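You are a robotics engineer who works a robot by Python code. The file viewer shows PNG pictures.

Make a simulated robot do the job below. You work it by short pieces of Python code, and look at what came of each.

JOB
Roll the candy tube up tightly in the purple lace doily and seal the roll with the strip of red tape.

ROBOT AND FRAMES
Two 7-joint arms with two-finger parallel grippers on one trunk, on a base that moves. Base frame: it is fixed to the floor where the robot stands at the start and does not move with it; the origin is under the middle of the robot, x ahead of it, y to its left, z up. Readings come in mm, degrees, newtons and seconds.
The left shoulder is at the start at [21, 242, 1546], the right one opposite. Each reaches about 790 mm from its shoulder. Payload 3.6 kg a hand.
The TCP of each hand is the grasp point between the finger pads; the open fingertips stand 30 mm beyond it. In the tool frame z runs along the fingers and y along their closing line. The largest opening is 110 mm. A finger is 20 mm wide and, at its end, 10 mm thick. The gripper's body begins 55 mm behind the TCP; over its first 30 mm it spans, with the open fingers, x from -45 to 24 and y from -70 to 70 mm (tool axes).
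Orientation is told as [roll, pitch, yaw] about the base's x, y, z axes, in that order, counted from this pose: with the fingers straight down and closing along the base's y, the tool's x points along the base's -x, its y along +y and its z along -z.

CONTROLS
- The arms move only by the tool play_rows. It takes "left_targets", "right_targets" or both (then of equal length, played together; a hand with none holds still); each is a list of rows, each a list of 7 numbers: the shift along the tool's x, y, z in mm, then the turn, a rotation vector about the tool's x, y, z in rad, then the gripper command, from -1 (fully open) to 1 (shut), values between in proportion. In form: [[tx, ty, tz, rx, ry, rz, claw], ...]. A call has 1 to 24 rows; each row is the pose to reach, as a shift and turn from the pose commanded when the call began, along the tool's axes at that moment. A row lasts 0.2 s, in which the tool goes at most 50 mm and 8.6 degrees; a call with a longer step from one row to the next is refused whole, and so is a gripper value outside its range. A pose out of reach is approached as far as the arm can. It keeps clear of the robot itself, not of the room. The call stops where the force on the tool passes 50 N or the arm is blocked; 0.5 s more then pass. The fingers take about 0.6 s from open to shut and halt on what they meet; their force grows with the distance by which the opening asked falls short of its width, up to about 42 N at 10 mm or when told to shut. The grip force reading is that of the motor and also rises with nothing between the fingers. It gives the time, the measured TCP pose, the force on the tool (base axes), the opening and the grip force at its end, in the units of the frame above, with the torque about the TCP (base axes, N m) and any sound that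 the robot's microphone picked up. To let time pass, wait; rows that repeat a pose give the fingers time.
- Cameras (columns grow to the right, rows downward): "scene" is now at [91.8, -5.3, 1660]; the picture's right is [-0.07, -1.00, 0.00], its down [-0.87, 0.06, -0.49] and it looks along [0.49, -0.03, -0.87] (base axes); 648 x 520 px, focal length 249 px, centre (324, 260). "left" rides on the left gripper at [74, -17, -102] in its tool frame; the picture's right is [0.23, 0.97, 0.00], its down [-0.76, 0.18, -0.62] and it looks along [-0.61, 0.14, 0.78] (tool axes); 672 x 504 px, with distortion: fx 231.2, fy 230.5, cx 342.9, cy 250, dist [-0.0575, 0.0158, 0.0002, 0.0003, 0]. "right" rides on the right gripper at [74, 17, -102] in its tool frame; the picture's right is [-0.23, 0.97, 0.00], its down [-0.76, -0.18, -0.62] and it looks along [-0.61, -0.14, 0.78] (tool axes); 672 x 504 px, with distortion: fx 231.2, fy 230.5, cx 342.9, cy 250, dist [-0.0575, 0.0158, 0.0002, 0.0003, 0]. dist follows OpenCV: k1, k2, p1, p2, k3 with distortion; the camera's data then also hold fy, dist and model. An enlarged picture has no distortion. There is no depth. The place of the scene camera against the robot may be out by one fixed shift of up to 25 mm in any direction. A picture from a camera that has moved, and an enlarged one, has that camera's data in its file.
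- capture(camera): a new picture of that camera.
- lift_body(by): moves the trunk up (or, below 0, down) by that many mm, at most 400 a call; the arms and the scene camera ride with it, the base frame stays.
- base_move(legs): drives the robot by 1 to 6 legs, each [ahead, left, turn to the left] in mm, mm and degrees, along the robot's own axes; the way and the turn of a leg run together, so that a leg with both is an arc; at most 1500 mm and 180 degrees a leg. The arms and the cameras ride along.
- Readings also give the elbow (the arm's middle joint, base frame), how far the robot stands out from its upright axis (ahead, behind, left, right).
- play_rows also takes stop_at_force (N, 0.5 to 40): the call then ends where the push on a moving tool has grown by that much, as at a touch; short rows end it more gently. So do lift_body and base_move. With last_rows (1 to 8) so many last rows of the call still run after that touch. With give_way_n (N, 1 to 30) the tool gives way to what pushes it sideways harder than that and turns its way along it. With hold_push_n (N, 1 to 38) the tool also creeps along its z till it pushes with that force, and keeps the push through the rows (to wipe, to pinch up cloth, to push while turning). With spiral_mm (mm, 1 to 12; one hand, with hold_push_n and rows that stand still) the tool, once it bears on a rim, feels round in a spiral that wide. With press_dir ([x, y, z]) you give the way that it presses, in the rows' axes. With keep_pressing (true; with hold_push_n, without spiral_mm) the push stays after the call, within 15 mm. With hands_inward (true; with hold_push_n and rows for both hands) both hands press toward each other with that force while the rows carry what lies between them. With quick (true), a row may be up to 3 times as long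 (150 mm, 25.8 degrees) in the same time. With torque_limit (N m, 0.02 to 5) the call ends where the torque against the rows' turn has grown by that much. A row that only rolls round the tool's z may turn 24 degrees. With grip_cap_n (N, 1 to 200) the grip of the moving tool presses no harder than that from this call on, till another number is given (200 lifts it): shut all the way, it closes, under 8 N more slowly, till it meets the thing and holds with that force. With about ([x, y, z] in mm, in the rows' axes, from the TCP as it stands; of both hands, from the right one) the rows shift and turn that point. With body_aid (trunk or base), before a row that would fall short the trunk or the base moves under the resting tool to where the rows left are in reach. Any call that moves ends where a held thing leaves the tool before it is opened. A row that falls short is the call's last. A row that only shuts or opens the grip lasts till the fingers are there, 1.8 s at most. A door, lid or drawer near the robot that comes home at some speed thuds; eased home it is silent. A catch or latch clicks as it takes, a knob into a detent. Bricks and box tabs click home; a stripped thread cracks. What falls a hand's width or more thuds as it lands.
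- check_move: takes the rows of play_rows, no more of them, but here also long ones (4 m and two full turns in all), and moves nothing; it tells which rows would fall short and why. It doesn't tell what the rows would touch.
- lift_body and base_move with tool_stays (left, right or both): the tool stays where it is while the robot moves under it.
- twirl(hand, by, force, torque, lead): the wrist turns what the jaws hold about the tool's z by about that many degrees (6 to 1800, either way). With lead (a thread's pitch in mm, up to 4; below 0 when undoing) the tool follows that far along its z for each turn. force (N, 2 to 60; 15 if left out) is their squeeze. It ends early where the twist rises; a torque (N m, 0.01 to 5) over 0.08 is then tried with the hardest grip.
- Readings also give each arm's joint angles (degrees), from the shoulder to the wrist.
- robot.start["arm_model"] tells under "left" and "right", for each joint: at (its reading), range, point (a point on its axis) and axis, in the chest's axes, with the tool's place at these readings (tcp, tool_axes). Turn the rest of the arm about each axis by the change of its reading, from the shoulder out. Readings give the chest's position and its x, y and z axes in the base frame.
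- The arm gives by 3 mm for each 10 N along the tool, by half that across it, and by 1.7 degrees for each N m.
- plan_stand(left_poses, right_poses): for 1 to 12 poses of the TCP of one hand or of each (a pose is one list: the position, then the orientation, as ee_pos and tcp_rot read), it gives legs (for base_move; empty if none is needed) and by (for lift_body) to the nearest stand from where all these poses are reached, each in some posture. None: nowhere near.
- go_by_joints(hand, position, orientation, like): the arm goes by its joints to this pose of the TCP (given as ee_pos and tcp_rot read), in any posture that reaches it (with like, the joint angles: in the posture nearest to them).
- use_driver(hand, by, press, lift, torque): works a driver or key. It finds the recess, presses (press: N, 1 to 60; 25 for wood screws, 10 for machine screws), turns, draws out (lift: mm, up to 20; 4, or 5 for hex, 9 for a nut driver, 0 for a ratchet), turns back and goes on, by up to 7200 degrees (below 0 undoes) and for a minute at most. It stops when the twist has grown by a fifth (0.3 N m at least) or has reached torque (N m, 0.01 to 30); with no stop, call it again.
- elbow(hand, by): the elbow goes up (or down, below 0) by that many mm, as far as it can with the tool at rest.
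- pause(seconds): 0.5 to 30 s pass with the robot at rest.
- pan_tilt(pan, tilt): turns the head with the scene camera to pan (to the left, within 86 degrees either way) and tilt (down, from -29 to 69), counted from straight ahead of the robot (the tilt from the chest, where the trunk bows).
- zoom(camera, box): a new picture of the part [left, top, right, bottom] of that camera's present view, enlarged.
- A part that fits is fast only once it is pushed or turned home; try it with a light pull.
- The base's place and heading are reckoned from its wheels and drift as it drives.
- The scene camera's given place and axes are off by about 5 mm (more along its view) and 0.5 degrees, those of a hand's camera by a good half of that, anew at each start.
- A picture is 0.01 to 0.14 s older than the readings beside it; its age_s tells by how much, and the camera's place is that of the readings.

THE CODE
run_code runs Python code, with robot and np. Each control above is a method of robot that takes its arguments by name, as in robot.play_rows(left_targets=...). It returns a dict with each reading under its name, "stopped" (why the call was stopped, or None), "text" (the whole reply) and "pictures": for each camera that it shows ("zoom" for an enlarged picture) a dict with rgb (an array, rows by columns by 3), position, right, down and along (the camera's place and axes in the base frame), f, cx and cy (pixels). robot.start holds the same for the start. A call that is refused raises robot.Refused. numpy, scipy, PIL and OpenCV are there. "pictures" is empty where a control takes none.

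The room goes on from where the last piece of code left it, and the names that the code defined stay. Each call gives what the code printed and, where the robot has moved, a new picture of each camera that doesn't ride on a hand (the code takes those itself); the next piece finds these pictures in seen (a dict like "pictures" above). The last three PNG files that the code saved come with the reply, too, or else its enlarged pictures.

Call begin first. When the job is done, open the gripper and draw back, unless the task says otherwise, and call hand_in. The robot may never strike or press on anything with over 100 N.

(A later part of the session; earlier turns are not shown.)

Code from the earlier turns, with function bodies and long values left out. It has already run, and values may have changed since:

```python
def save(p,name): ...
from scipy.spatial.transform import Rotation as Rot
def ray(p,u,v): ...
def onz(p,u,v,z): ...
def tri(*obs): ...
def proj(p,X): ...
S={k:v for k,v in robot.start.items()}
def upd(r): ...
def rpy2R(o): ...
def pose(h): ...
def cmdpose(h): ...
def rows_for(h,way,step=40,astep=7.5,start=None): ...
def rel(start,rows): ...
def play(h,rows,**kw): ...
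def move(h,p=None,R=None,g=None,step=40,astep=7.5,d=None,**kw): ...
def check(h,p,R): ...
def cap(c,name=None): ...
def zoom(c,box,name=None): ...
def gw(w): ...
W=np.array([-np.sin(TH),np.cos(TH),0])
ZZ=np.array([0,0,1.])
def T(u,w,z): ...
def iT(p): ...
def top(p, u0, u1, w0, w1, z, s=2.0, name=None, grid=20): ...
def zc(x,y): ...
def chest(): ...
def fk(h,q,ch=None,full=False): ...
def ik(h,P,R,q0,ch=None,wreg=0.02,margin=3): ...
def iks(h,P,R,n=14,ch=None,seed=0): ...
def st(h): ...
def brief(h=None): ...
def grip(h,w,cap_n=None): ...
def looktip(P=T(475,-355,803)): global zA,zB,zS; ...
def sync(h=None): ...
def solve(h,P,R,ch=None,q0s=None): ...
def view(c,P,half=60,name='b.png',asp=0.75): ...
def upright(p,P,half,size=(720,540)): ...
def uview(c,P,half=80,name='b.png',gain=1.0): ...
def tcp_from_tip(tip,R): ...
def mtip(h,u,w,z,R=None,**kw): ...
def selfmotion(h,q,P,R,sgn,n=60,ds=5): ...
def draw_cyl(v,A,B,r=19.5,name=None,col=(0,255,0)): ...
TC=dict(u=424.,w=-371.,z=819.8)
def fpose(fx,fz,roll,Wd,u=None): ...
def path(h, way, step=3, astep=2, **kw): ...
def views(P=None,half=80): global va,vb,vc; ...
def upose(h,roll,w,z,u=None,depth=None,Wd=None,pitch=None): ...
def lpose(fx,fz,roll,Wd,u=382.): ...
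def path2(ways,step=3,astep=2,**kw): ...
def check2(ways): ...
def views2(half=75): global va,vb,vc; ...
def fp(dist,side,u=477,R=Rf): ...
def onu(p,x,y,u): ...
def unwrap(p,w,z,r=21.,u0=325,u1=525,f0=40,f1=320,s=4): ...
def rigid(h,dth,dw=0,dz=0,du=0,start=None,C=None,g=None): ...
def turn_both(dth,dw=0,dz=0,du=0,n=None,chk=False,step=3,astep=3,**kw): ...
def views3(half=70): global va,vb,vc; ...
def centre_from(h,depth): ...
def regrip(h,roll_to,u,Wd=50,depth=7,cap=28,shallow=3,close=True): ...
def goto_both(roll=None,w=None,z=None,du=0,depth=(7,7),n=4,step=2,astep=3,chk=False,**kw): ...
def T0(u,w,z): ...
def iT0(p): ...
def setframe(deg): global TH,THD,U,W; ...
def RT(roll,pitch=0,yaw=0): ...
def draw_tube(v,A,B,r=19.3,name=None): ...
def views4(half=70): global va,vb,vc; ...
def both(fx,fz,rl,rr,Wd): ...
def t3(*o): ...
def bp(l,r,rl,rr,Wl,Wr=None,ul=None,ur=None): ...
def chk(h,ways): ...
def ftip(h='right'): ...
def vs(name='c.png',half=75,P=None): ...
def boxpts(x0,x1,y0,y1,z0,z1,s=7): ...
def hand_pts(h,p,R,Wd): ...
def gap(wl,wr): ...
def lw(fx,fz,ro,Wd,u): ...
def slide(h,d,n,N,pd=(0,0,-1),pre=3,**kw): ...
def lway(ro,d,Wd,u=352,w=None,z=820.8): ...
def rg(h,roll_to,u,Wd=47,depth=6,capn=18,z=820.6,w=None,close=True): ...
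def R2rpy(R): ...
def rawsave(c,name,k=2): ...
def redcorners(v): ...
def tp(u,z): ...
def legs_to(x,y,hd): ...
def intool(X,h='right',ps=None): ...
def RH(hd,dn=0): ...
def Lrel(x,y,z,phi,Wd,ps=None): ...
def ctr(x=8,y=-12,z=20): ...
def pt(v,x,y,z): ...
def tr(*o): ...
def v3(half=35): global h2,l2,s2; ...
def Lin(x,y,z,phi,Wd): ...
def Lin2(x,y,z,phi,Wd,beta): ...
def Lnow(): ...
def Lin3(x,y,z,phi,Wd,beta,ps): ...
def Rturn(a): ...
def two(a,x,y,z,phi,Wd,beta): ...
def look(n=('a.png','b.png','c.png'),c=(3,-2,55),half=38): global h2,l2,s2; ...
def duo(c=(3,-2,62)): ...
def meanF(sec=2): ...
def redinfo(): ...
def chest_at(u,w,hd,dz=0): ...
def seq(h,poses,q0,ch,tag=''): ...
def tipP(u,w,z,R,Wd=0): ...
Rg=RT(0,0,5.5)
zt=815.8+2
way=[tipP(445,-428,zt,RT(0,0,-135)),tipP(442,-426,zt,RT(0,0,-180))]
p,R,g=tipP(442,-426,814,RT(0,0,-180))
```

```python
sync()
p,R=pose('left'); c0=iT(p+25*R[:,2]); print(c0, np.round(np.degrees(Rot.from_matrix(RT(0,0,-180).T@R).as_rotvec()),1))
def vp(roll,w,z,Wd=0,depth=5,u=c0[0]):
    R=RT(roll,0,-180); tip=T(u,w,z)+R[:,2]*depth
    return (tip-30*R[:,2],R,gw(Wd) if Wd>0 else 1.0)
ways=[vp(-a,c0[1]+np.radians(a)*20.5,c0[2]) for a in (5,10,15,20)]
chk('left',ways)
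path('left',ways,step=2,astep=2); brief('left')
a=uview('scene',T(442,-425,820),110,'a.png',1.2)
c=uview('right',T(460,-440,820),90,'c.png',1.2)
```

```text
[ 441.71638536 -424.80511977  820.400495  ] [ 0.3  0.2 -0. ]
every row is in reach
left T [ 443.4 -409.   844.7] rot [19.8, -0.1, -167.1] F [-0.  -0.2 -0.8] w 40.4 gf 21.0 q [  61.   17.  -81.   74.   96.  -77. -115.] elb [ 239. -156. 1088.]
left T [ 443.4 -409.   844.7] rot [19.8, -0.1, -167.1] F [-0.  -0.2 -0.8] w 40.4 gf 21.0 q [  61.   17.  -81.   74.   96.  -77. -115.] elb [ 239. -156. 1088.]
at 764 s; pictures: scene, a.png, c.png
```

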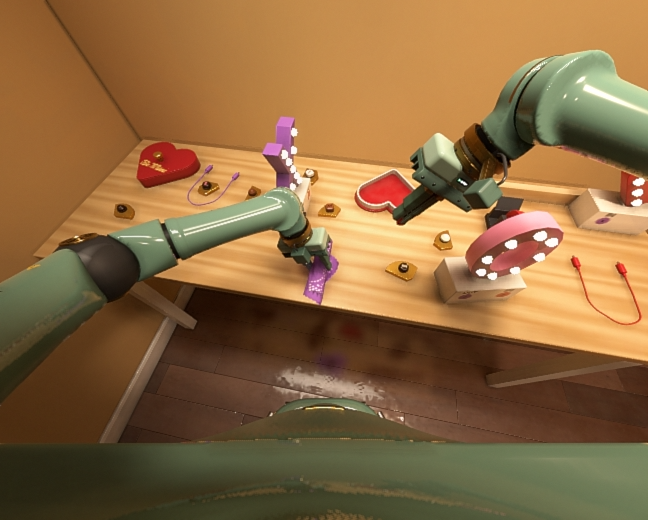

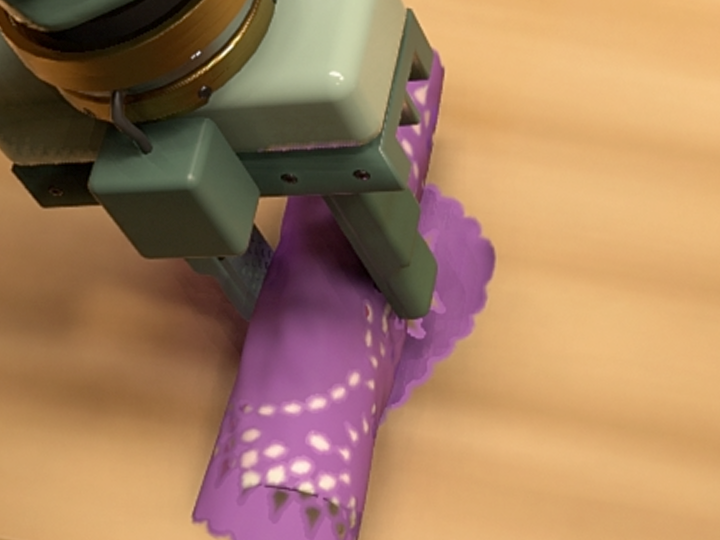

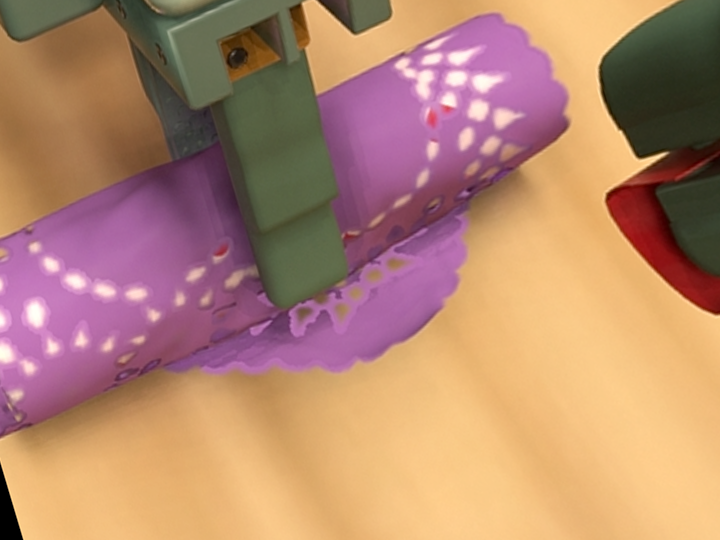

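```python
grip('left',47,200); upd(robot.pause(seconds=1.0)); sync('left'); brief('left')
a=uview('scene',T(442,-425,820),110,'a.png',1.2)
b=uview('left',T(460,-420,820),70,'b.png',1.2)
c=uview('right',T(460,-440,820),90,'c.png',1.2)
```

```text
left T [ 442.4 -409.5  842.7] rot [19.8, -0.2, -167.1] F [-0.3  0.8  0.7] w 47.4 gf 0.1 q [  61.   17.  -81.   74.   96.  -77. -115.] elb [ 239. -156. 1088.]
left T [ 442.4 -409.4  842.7] rot [19.8, -0.2, -167.1] F [ 0.4  0.4 -0.4] w 47.4 gf 0.0 q [  61.   17.  -81.   74.   96.  -77. -115.] elb [ 239. -156. 1088.]
at 766 s; pictures: scene, a.png, b.png, c.png
```

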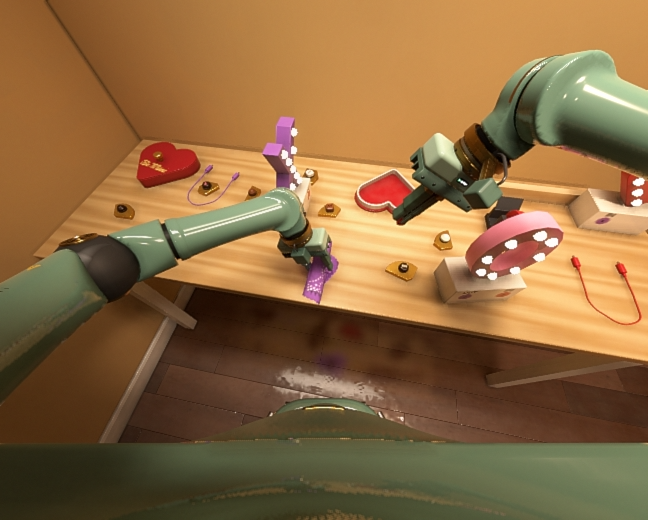

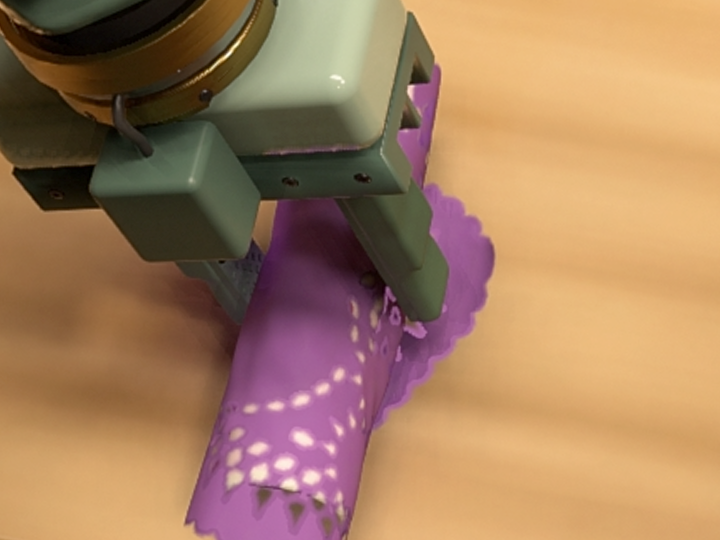

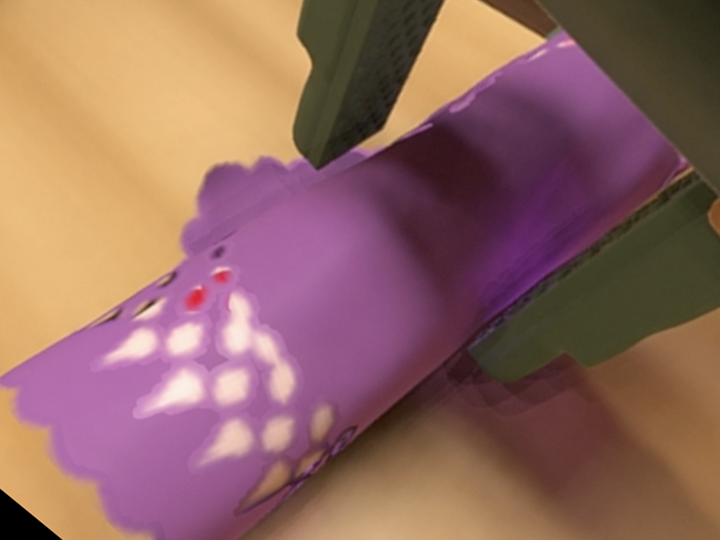

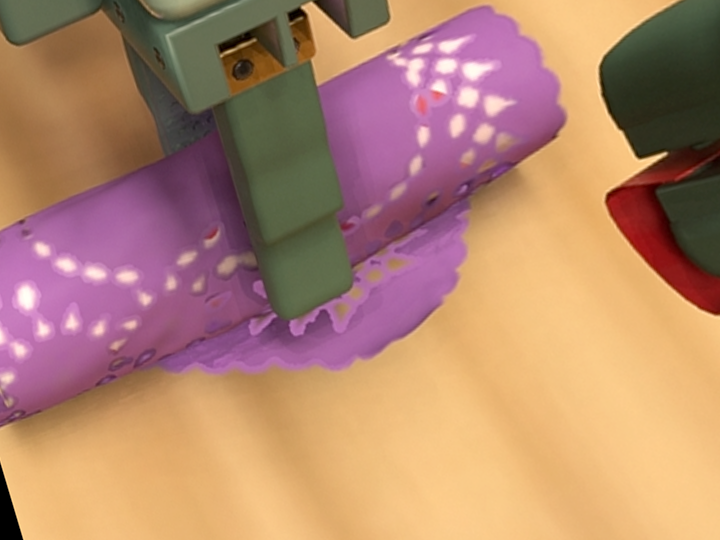

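```python
c_old=c
move('left',d=2*ZZ,step=2)
grip('left',54); upd(robot.pause(seconds=1.5)); brief('left')
a=uview('scene',T(442,-425,820),110,'a.png',1.2)
b=uview('left',T(460,-420,820),70,'b.png',1.2)
c=uview('right',T(460,-440,820),90,'c.png',1.2)
```

```text
left T [ 443.3 -408.8  844.8] rot [19.8, -0.2, -167.1] F [-0.2  0.1  0.3] w 47.4 gf 0.0 q [  62.   17.  -81.   74.   96.  -78. -115.] elb [ 237. -151. 1092.]
left T [ 443.3 -409.   844.9] rot [19.8, -0.2, -167.1] F [ 0.8  0.6 -0.2] w 54.3 gf 0.6 q [  62.   17.  -81.   74.   96.  -78. -115.] elb [ 240. -155. 1093.]
left T [ 443.2 -409.1  845. ] rot [19.8, -0.2, -167.1] F [-1.1 -0.2 -0.9] w 54.3 gf 0.3 q [  62.   17.  -81.   74.   96.  -78. -115.] elb [ 240. -155. 1093.]
at 769 s; pictures: scene, a.png, b.png, c.png
```

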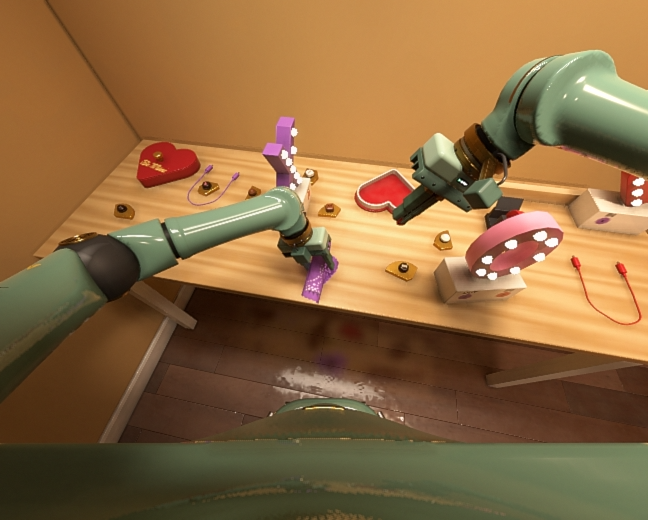

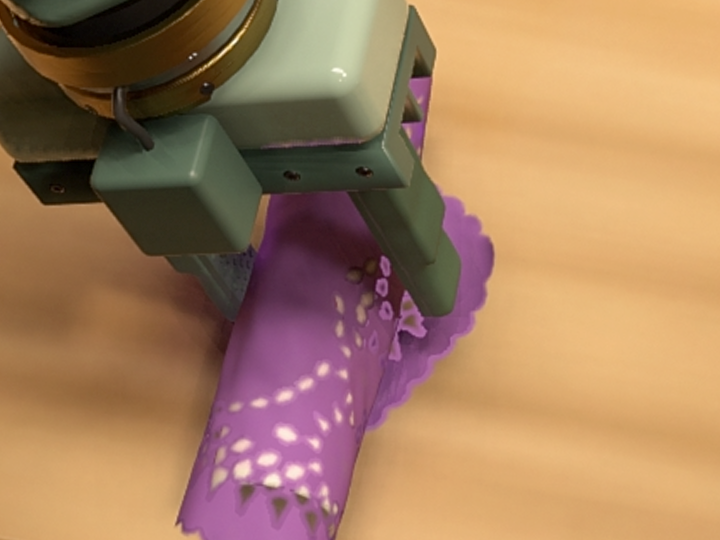

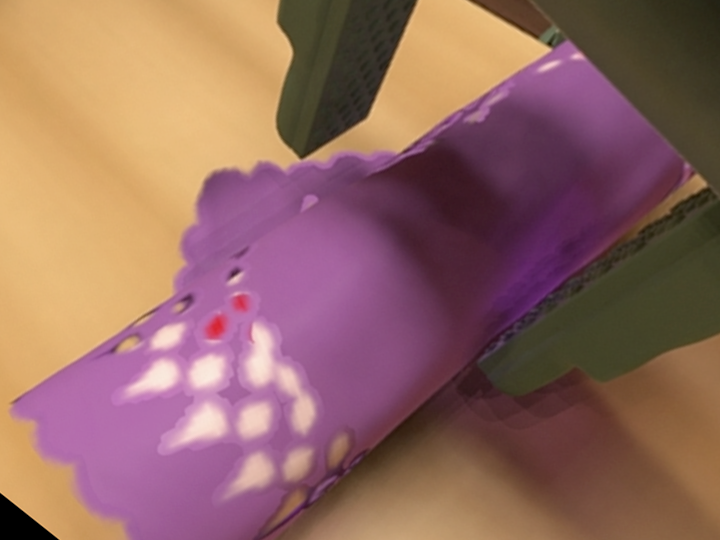

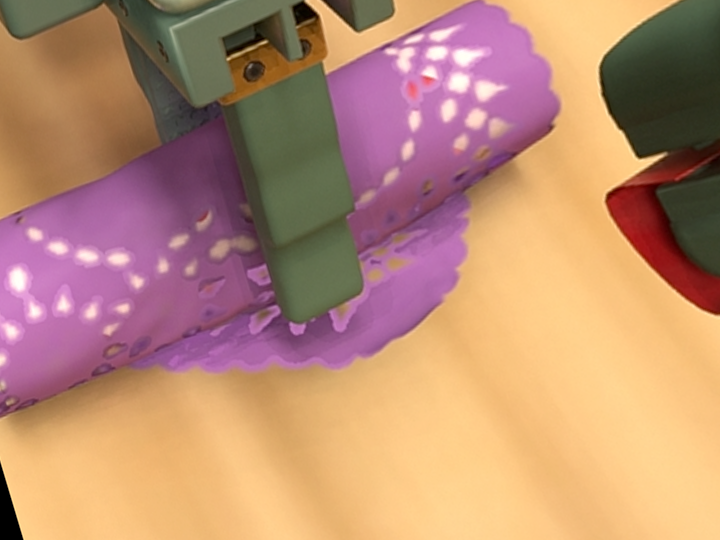

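```python
path('left',[vp(-20,c0[1]+np.radians(20)*20.5,c0[2]-0.5,Wd=54)],step=2)
for w_ in (50,46): grip('left',w_)
grip('left',0,20); upd(robot.pause(seconds=0.6)); brief('left')
ways=[vp(-a,c0[1]+np.radians(a)*20.5,c0[2]-0.5) for a in (15,10,5,0)]
path('left',ways,step=2,astep=2)
a=uview('scene',T(442,-425,820),110,'a.png',1.2)
b=uview('left',T(460,-420,820),70,'b.png',1.2)
c=uview('right',T(460,-440,820),90,'c.png',1.2)
```

```text
left T [ 441.5 -408.3  843.9] rot [20.3, 0.0, -167.1] F [ 0.5  0.6 -0.2] w 54.4 gf 0.1 q [  61.   17.  -81.   75.   96.  -77. -115.] elb [ 231. -155. 1089.]
left T [ 441.1 -408.7  844.2] rot [20.3, 0.2, -167.1] F [-0.1  0.1 -0.7] w 50.1 gf 0.3 q [  61.   18.  -81.   75.   95.  -77. -115.] elb [ 234. -154. 1090.]
left T [ 441.3 -408.4  842.8] rot [20.3, 0.1, -167.1] F [-0.1  0.   0.3] w 46.4 gf 0.3 q [  61.   18.  -81.   75.   95.  -77. -115.] elb [ 234. -154. 1090.]
left T [ 441.3 -409.4  843.3] rot [20.3, -0.1, -167.1] F [-0.5  0.   0.9] w 40.2 gf 20.5 q [  61.   17.  -81.   75.   96.  -77. -115.] elb [ 234. -154. 1086.]
left T [ 441.2 -409.3  843.3] rot [20.3, -0.1, -167.1] F [-0.1 -0.8  0.1] w 40.2 gf 19.7 q [  61.   17.  -81.   75.   96.  -77. -115.] elb [ 234. -154. 1086.]
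left T [ 441.4 -424.4  846. ] rot [0.5, 0.2, -167.0] F [-0.2  0.8  1.9] w 40.1 gf 20.8 q [ 67.   7. -91.  70.  92. -92. -96.] elb [ 265. -208. 1112.]
at 775 s; pictures: scene, a.png, b.png, c.png
```

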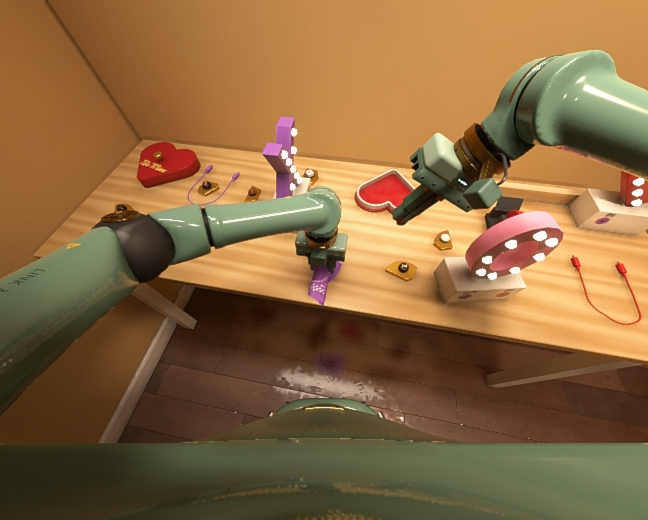

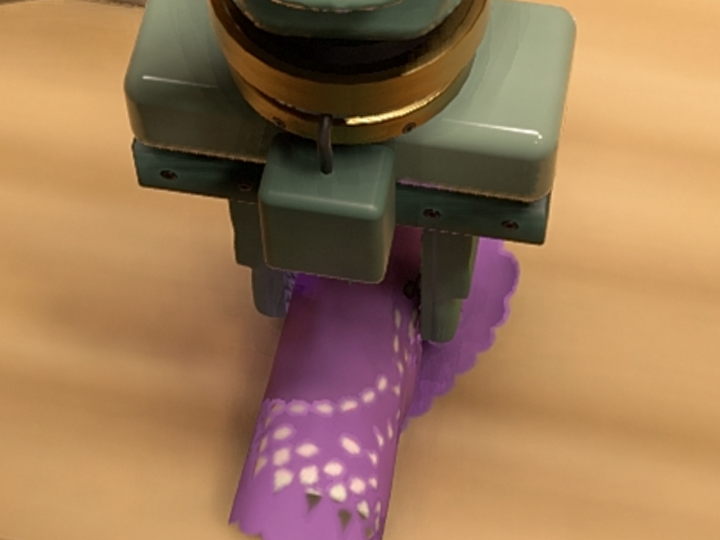

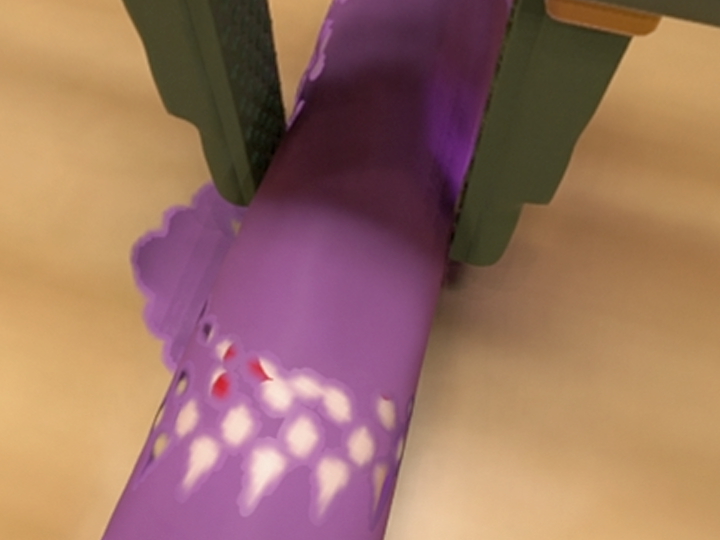

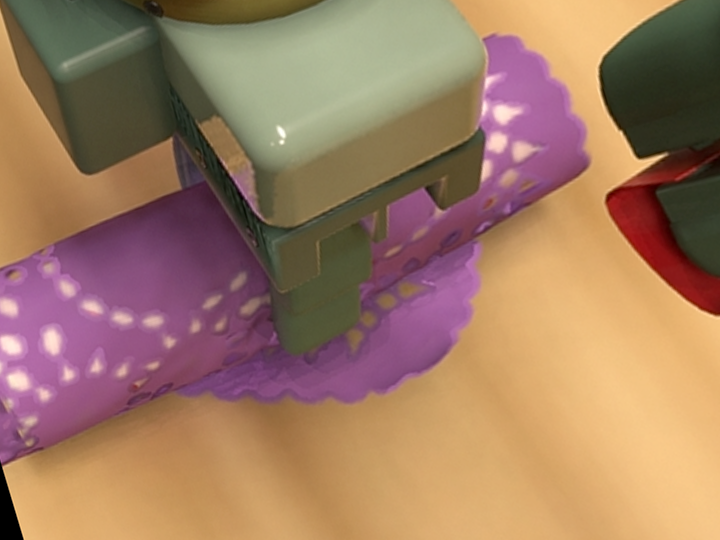

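```python
ways=[vp(a,c0[1]-np.radians(a)*20.5,c0[2]) for a in (6,12,18,24)]
chk('left',ways)
path('left',ways,step=2,astep=2)
c1=uview('right',T(460,-440,820),90,'a.png',1.2)
grip('left',47,200); upd(robot.pause(seconds=1.5)); brief('left')
b=uview('left',T(460,-430,820),70,'b.png',1.2)
c=uview('right',T(460,-440,820),90,'c.png',1.2)
```

```text
every row is in reach
left T [ 442.2 -441.9  844.4] rot [-22.2, 0.1, -167.0] F [-0.   0.7 -1.5] w 39.9 gf 20.5 q [  69.  -11. -100.   51.   96. -110.  -85.] elb [ 275. -306. 1123.]
left T [ 442.1 -443.4  845.3] rot [-22.3, 0.1, -167.0] F [ 0.3  0.  -0.1] w 47.3 gf 0.1 q [  69.  -11. -100.   51.   96. -110.  -85.] elb [ 272. -304. 1122.]
left T [ 442.  -443.5  845.3] rot [-22.2, 0.1, -167.0] F [ 0.1 -0.2  0.1] w 47.3 gf 0.0 q [  69.  -11. -100.   51.   96. -110.  -85.] elb [ 272. -304. 1122.]
at 780 s; pictures: scene, a.png, b.png, c.png
```

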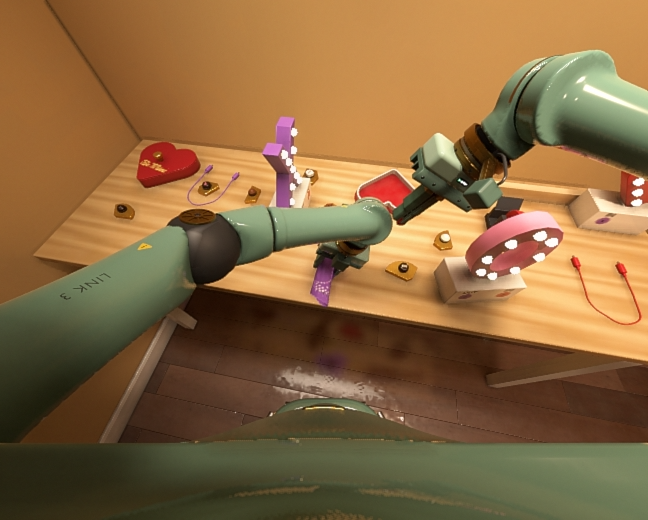

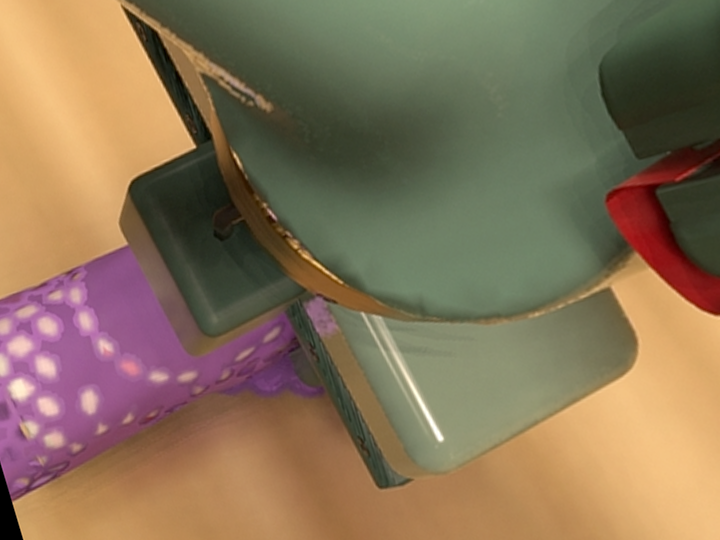

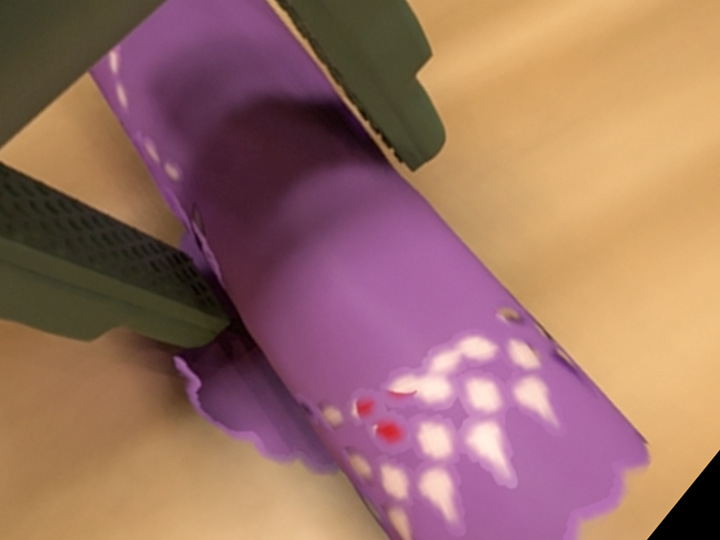

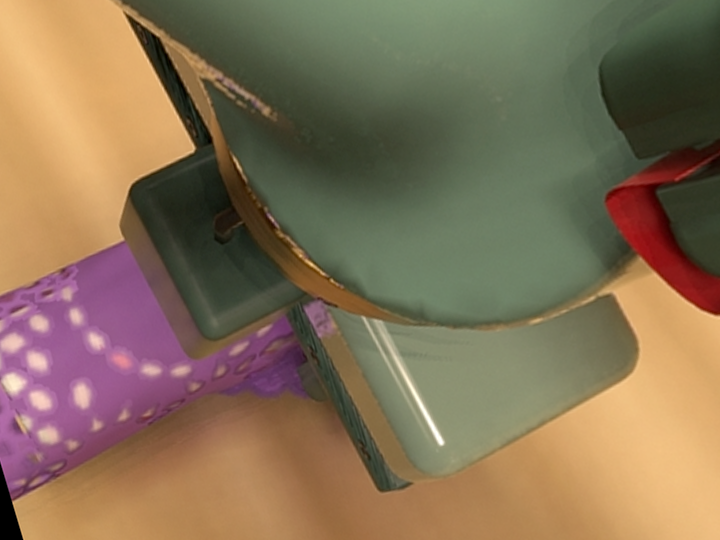

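```python
sync()
print(S['right_force'], S['right_grip_width'])
move('right',d=-55*W+35*ZZ,step=10)
b0=uview('left',T(460,-430,820),70,'a.png',1.2)
move('left',d=1.5*ZZ,step=2)
grip('left',54); upd(robot.pause(seconds=2)); brief('left')
b=uview('left',T(460,-430,820),70,'b.png',1.2)
c=uview('scene',T(442,-425,820),110,'c.png',1.2)
```

```text
[0.1, -0.8, 0.0] 1.8
right T [ 426.2 -631.  1114. ] rot [30.0, -0.2, 16.4] F [-0.2 -0.1  1. ] w 1.8 gf 21.9 q [ 83.  63. -71. 119. 129. -87.  86.] elb [ 284. -970. 1231.]
left T [ 442.3 -442.5  845.3] rot [-22.2, 0.1, -167.0] F [-0.4 -0.7 -0.4] w 47.3 gf 0.1 q [  70.  -11. -100.   51.   96. -110.  -85.] elb [ 270. -303. 1120.]
left T [ 442.8 -443.1  847.4] rot [-22.2, 0.1, -167.0] F [ 0.4  0.6 -0.3] w 54.0 gf 0.0 q [  70.  -11. -100.   52.   96. -110.  -85.] elb [ 274. -302. 1124.]
left T [ 442.8 -443.2  847.3] rot [-22.2, 0.1, -167.0] F [-1.3 -0.6  0. ] w 54.0 gf 0.1 q [  70.  -11. -100.   52.   96. -110.  -85.] elb [ 274. -302. 1124.]
at 785 s; pictures: scene, a.png, b.png, c.png
```

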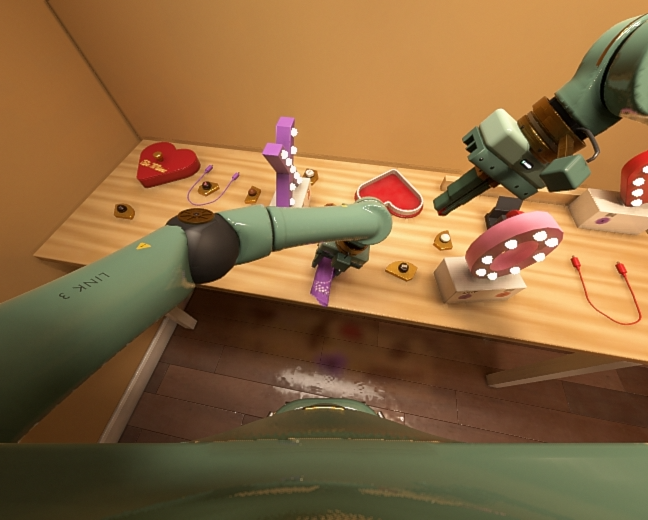

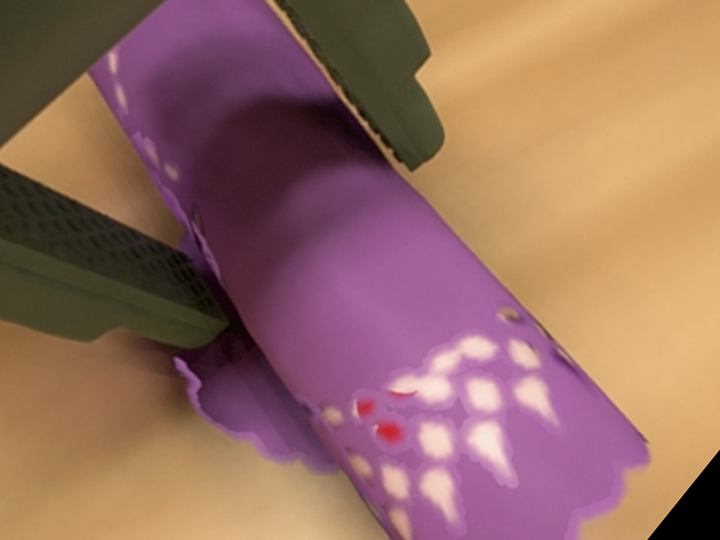

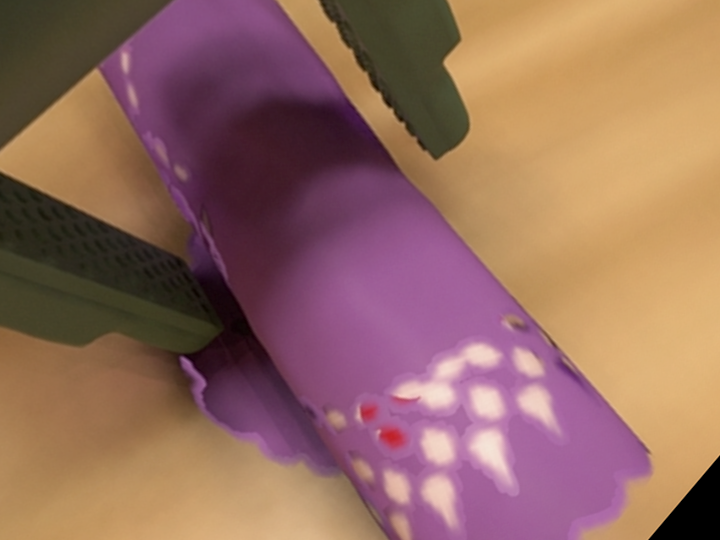

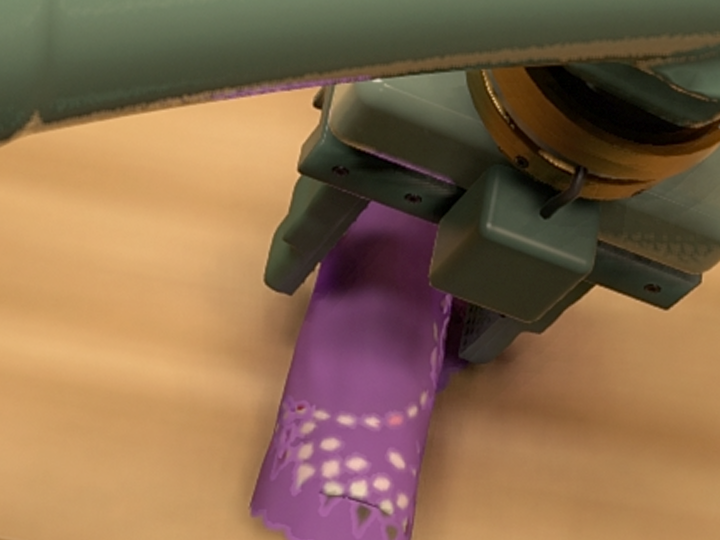

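```python
sync()
wc=c0[1]-np.radians(22)*20.5
path('left',[vp(12,wc,c0[2]+3,Wd=54),vp(0,wc,c0[2]+8,Wd=54)],step=2,astep=2)
upd(robot.pause(seconds=1.5))
a=uview('left',T(460,-435,820),70,'a.png',1.2)
path('left',[vp(0,wc,c0[2]+45,Wd=54)],step=4)
upd(robot.pause(seconds=1.5))
b=uview('left',T(460,-435,820),70,'b.png',1.2)
c=uview('scene',T(442,-430,820),110,'c.png',1.2)
```

```text
left T [ 440.3 -432.7  851.4] rot [-0.5, 0.1, -167.0] F [ 0.8 -0.4  0.9] w 54.0 gf 0.1 q [ 69.   6. -92.  70.  93. -93. -94.] elb [ 269. -213. 1116.]
left T [ 440.4 -432.1  888.4] rot [-0.5, 0.1, -166.9] F [-0.4 -0.2  0. ] w 54.0 gf 0.0 q [ 72.   7. -91.  76.  98. -98. -90.] elb [ 276. -200. 1134.]
at 793 s; pictures: scene, a.png, b.png, c.png
```

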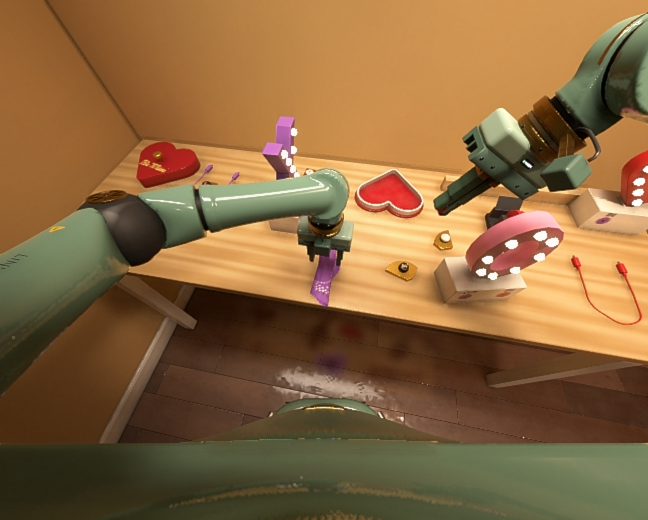

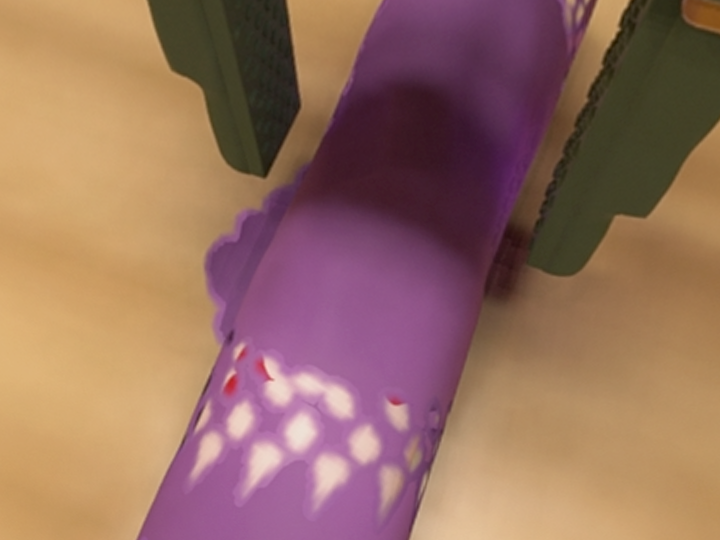

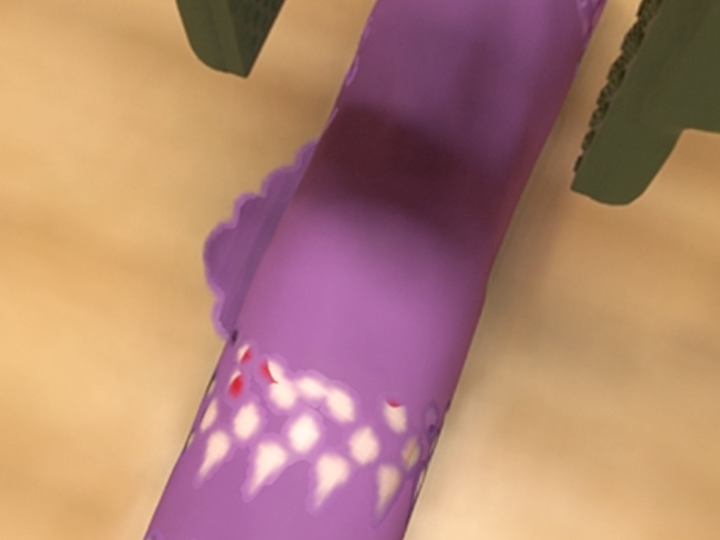

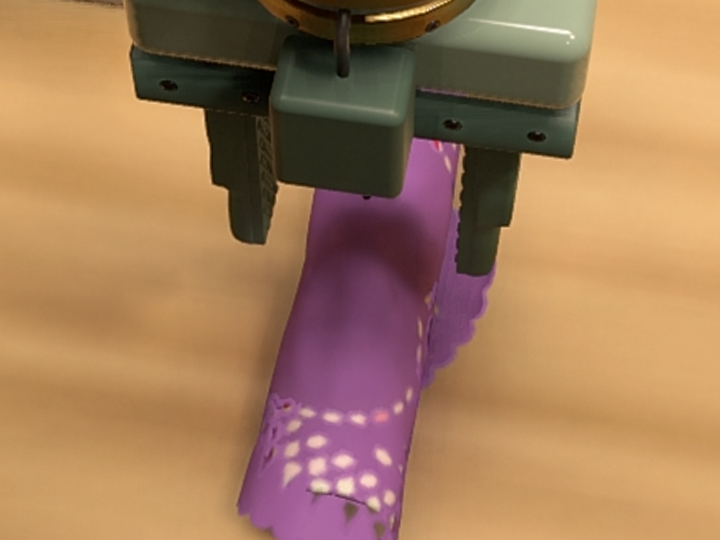

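```python
path('left',[vp(0,wc-35,c0[2]+75,Wd=70,u=420)],step=8)
upd(robot.pause(seconds=0.5))
v1=uview('left',T(460,-450,815),55,'a.png',1.25)
path('left',[vp(-10,wc+45,c0[2]+110,Wd=70,u=420)],step=10,astep=3)
upd(robot.pause(seconds=0.5))
v2=uview('scene',T(460,-445,815),70,'b.png',1.2)
v3=uview('right',T(460,-445,815),70,'c.png',1.2)
for v in (v1,v2,v3): print(iT(v['position']).round(0))
```

```text
left T [ 418.5 -466.4  919. ] rot [-0.2, -0.2, -167.0] F [-0.8 -0.3  0. ] w 70.2 gf 0.2 q [  75.    4.  -91.   80.  102. -102.  -81.] elb [ 285. -216. 1150.]
left T [ 420.2 -383.   953. ] rot [9.8, -0.3, -167.0] F [ 0.5 -0.7  0.3] w 70.2 gf 0.1 q [ 75.  24. -84.  94. 106. -97. -91.] elb [ 250. -116. 1157.]
[ 493. -450. 1020.]
[ 118. -485. 1374.]
[ 357. -669. 1213.]
at 799 s; pictures: scene, a.png, b.png, c.png
```

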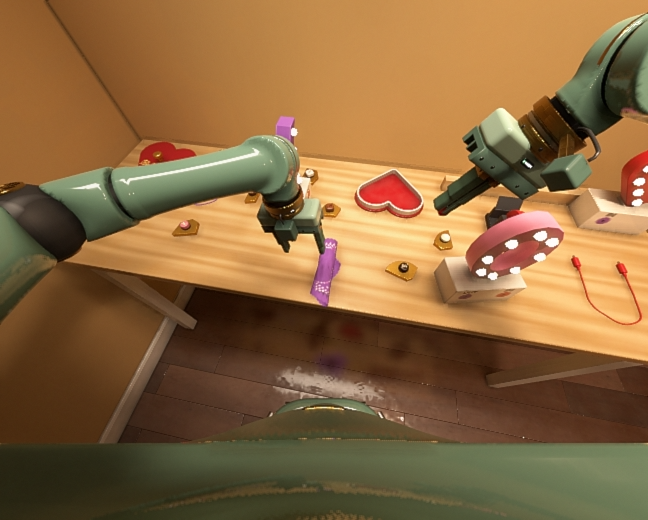

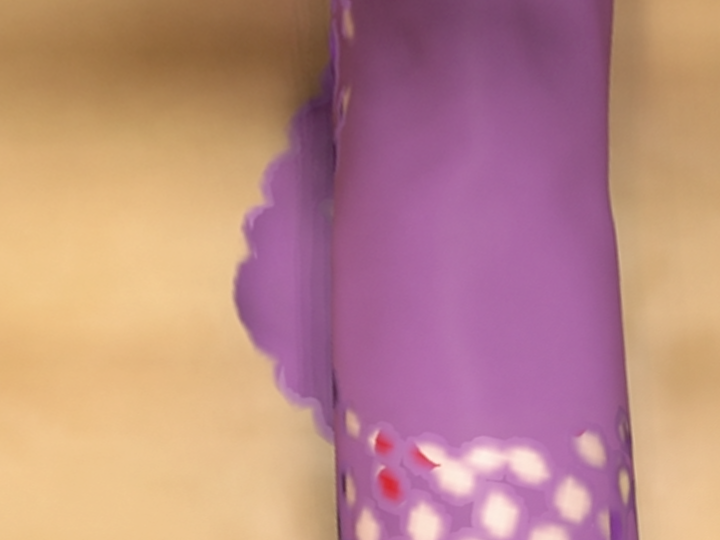

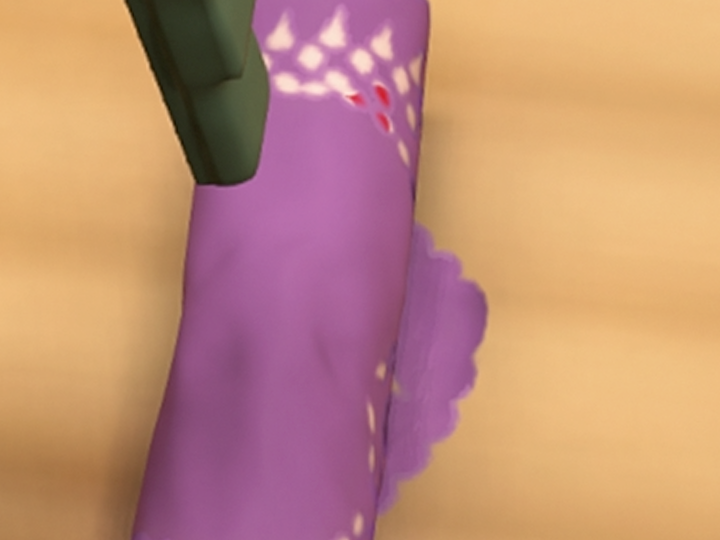

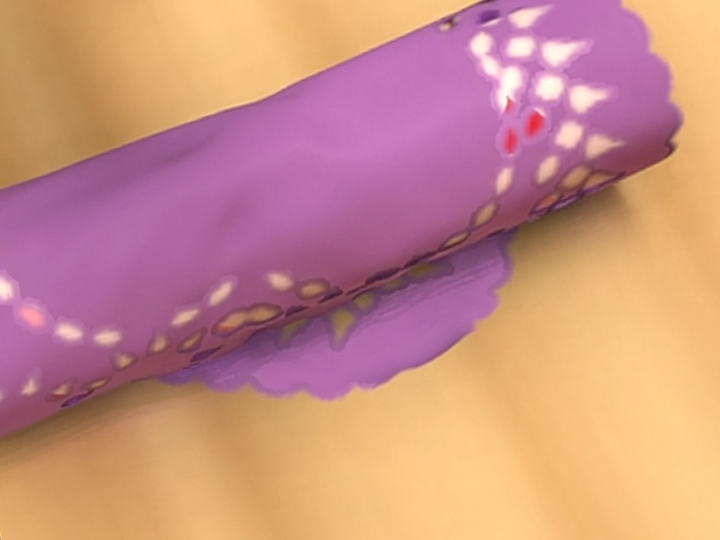

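```python
def t3(a,b,c_):
    X,e=tri((v1,*a),(v2,*b),(v3,*c_)); X2,e2=tri((v1,*a),(v3,*c_)); print(iT(X).round(1),e,iT(X2).round(1),e2)
t3((235,292),(487,310),(440,352))
t3((248,238),(477,357),(385,382))
t3((275,362),(462,280),(477,322))
t3((265,203),(455,403),(350,388))
t3((290,148),(432,449),(300,388))
t3((382,442),(381,95),(535,123)); t3((390,486),(381,122),(510,140))
for y in (20,150,290,420,520):
    xl={20:332,150:334,290:332,420:335,520:338}[y]; xr={20:612,150:608,290:620,420:629,520:636}[y]
    o,d1=ray(v1,xl,y);o,d2=ray(v1,xr,y)
    # tangent planes in w-z
    a1=np.arctan2(d1@W,-d1[2]);a2=np.arctan2(d2@W,-d2[2]);am=(a1+a2)/2
    dist=(o[2]-821)/np.cos(am); print(round(iT(onz(v1,(xl+xr)/2,y,821))[0]),'w',round(o@W+dist*np.sin(am),1),'r',round(dist*np.sin(abs(a2-a1)/2),1))
```

```text
[ 462.7 -468.7  809.4] [0.9, 5.0, 5.4] [ 464.6 -469.2  818.5] [0.9, 0.9]
[ 453.  -467.6  805. ] [0.4, 3.8, 4.0] [ 454.6 -467.6  811.5] [0.3, 0.3]
[ 473.3 -462.8  803.3] [0.9, 5.5, 6.0] [ 474.9 -463.7  813.8] [1.2, 1.2]
[ 446.3 -464.4  800.3] [1.2, 4.8, 5.3] [ 448.5 -465.1  809.5] [0.2, 0.2]
[ 436.8 -460.5  799.4] [1.1, 5.7, 6.1] [ 439.6 -461.2  809.7] [0.3, 0.3]
[ 489.3 -446.4  841.7] [2.4, 5.0, 7.0] [ 489.9 -449.2  853.1] [3.1, 3.1]
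[ 491.  -444.2  830.4] [2.5, 5.6, 5.4] [ 491.8 -445.8  840.9] [1.0, 1.0]
422 w -432.9 r 21.2
443 w -433.4 r 20.4
464 w -433.1 r 21.1
483 w -432.6 r 21.2
498 w -432.1 r 21.2
at 799 s; pictures: none, as the robot has not moved
```

```python
ways=[vp(0,-470,880,Wd=70,u=420),vp(0,-487,860,Wd=70,u=500)]
chk('left',ways)
path('left',ways,step=10,astep=3); upd(robot.pause(seconds=0.5))
v4=uview('left',T(460,-450,815),55,'a.png',1.25)
path('left',[vp(0,-487,865,Wd=70,u=360)],step=10,astep=3); upd(robot.pause(seconds=0.5))
v5=uview('left',T(460,-450,815),55,'b.png',1.25)
for v in (v4,v5): print(iT(v['position']).round(0))
```

```text
every row is in reach
left T [ 497.9 -486.   883.2] rot [-0.1, -0.1, -167.1] F [ 0.6  0.3 -0.1] w 70.2 gf 0.0 q [  72.  -12.  -86.   41.   97.  -94. -107.] elb [ 282. -306. 1142.]
left T [ 359.3 -486.3  888.2] rot [-0.2, 0.2, -166.9] F [0.1 0.8 0.1] w 70.2 gf 0.1 q [  71.    5.  -96.   90.   96. -100.  -71.] elb [ 276. -212. 1126.]
[ 572. -469.  983.]
[ 435. -468.  990.]
at 807 s; pictures: scene, a.png, b.png
```

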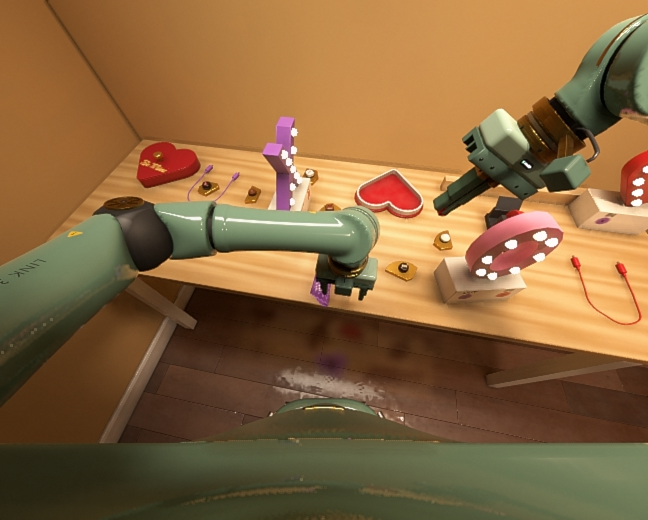

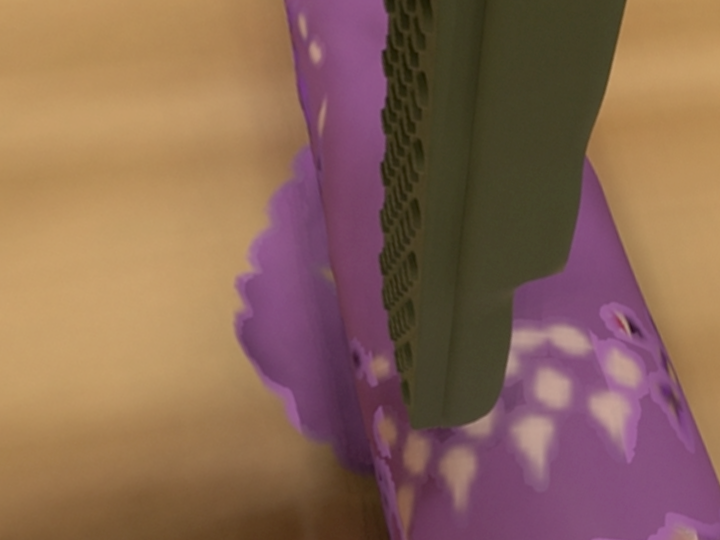

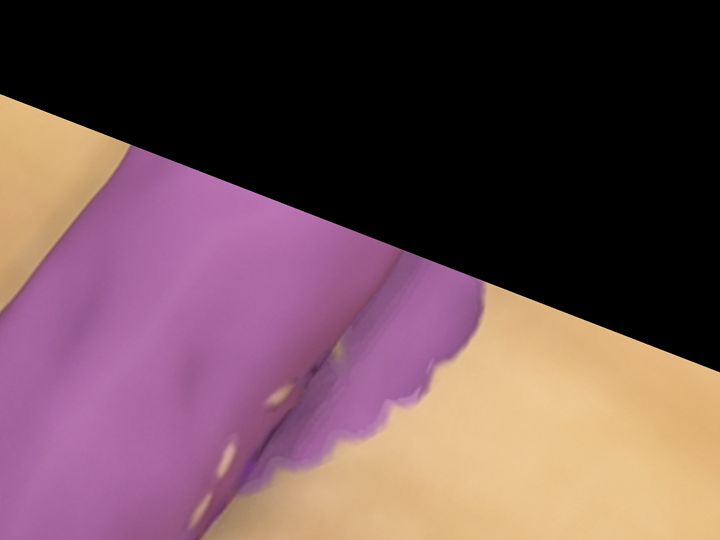

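```python
def t4(a,b,c_):
    o=[(v1,*a),(v4,*b)]+([(v5,*c_)] if c_ else [])
    X,e=tri(*o); print(iT(X).round(1),e)
t4((248,238),(246,306),(435,366))
t4((265,203),(259,270),(389,403))
t4((290,148),(271,226),(334,443))
t4((235,292),(238,335),(483,310))
t4((275,362),(268,385),None)
t4((327,208),(327,274),(338,352))
```

```text
[ 454.6 -467.9  802.7] [2.0, 0.9, 1.2]
[ 446.6 -465.1  799.5] [0.7, 0.4, 0.3]
[ 436.4 -461.5  797.1] [0.3, 0.2, 0.4]
[ 464.9 -469.3  811.2] [2.2, 1.1, 1.4]
[ 472.9 -464.9  806.3] [1.4, 1.4]
[ 448.3 -454.1  799.1] [1.8, 0.9, 1.1]
at 807 s; pictures: none, as the robot has not moved
```

```python
TC.update(u=465.,w=-433.,z=821.)
Rr=RT(60,0,-70); psH=tipP(450,-420,985,Rr)[:2]
print('right axes (u,w,z):',[iT(Rr[:,i]).round(2) for i in range(3)])
hook=[(18,-16.5,19,0,30),(11,-13.5,19,0,30),(10,-18,19,0,30),(9,-22,19,5,22),(11,-25,23,25,16),(11.5,-28,33,55,8),(11,-26.5,44,88,4),(8,-22,51,112,0),(7,-16,57,138,0),(6,-8,62,162,0),(5,-2,64,180,0)]
LP=[Lin3(x,y,z,ph,24,b,psH) for x,y,z,ph,b in [(70,-25,19,0,30)]+hook]
for w_ in LP[:2]: print(iT(w_[0]).round(),[iT(w_[1][:,i]).round(2) for i in range(3)])
qR=S['right_joints'] if 'right_joints' in S else None
print([k for k in S if 'left' in k or 'chest' in k])
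```

```text
right axes (u,w,z): [array([-0.34,  0.47,  0.81]), array([0.94, 0.17, 0.3 ]), array([-0.  ,  0.87, -0.5 ])]
[ 372. -396. 1049.] [array([ 0.  , -0.87,  0.5 ]), array([-0.64, -0.38, -0.66]), array([ 0.77, -0.32, -0.56])]
[ 398. -419. 1009.] [array([ 0.  , -0.87,  0.5 ]), array([-0.64, -0.38, -0.66]), array([ 0.77, -0.32, -0.56])]
['left_ee_pos', 'left_tcp_rot', 'left_force', 'left_wrist_torque', 'left_grip_width', 'left_grip_force', 'left_joint angles', 'left_elbow', 'trunk travel left (down, up)', 'chest position', 'chest axes', "left joints allow a turn about the tool's z of", 'left hand out of reach, approached as far as the arm can', 'stopped in row 9 (left hand)', 'left_mean force', 'stopped in row 8 (left hand)', 'stopped in row 13 (left hand)', 'stopped in row 4 (left hand)', 'stopped in row 10 (left hand)', 'stopped in row 6 (left hand)']
at 807 s; pictures: none, as the robot has not moved
```

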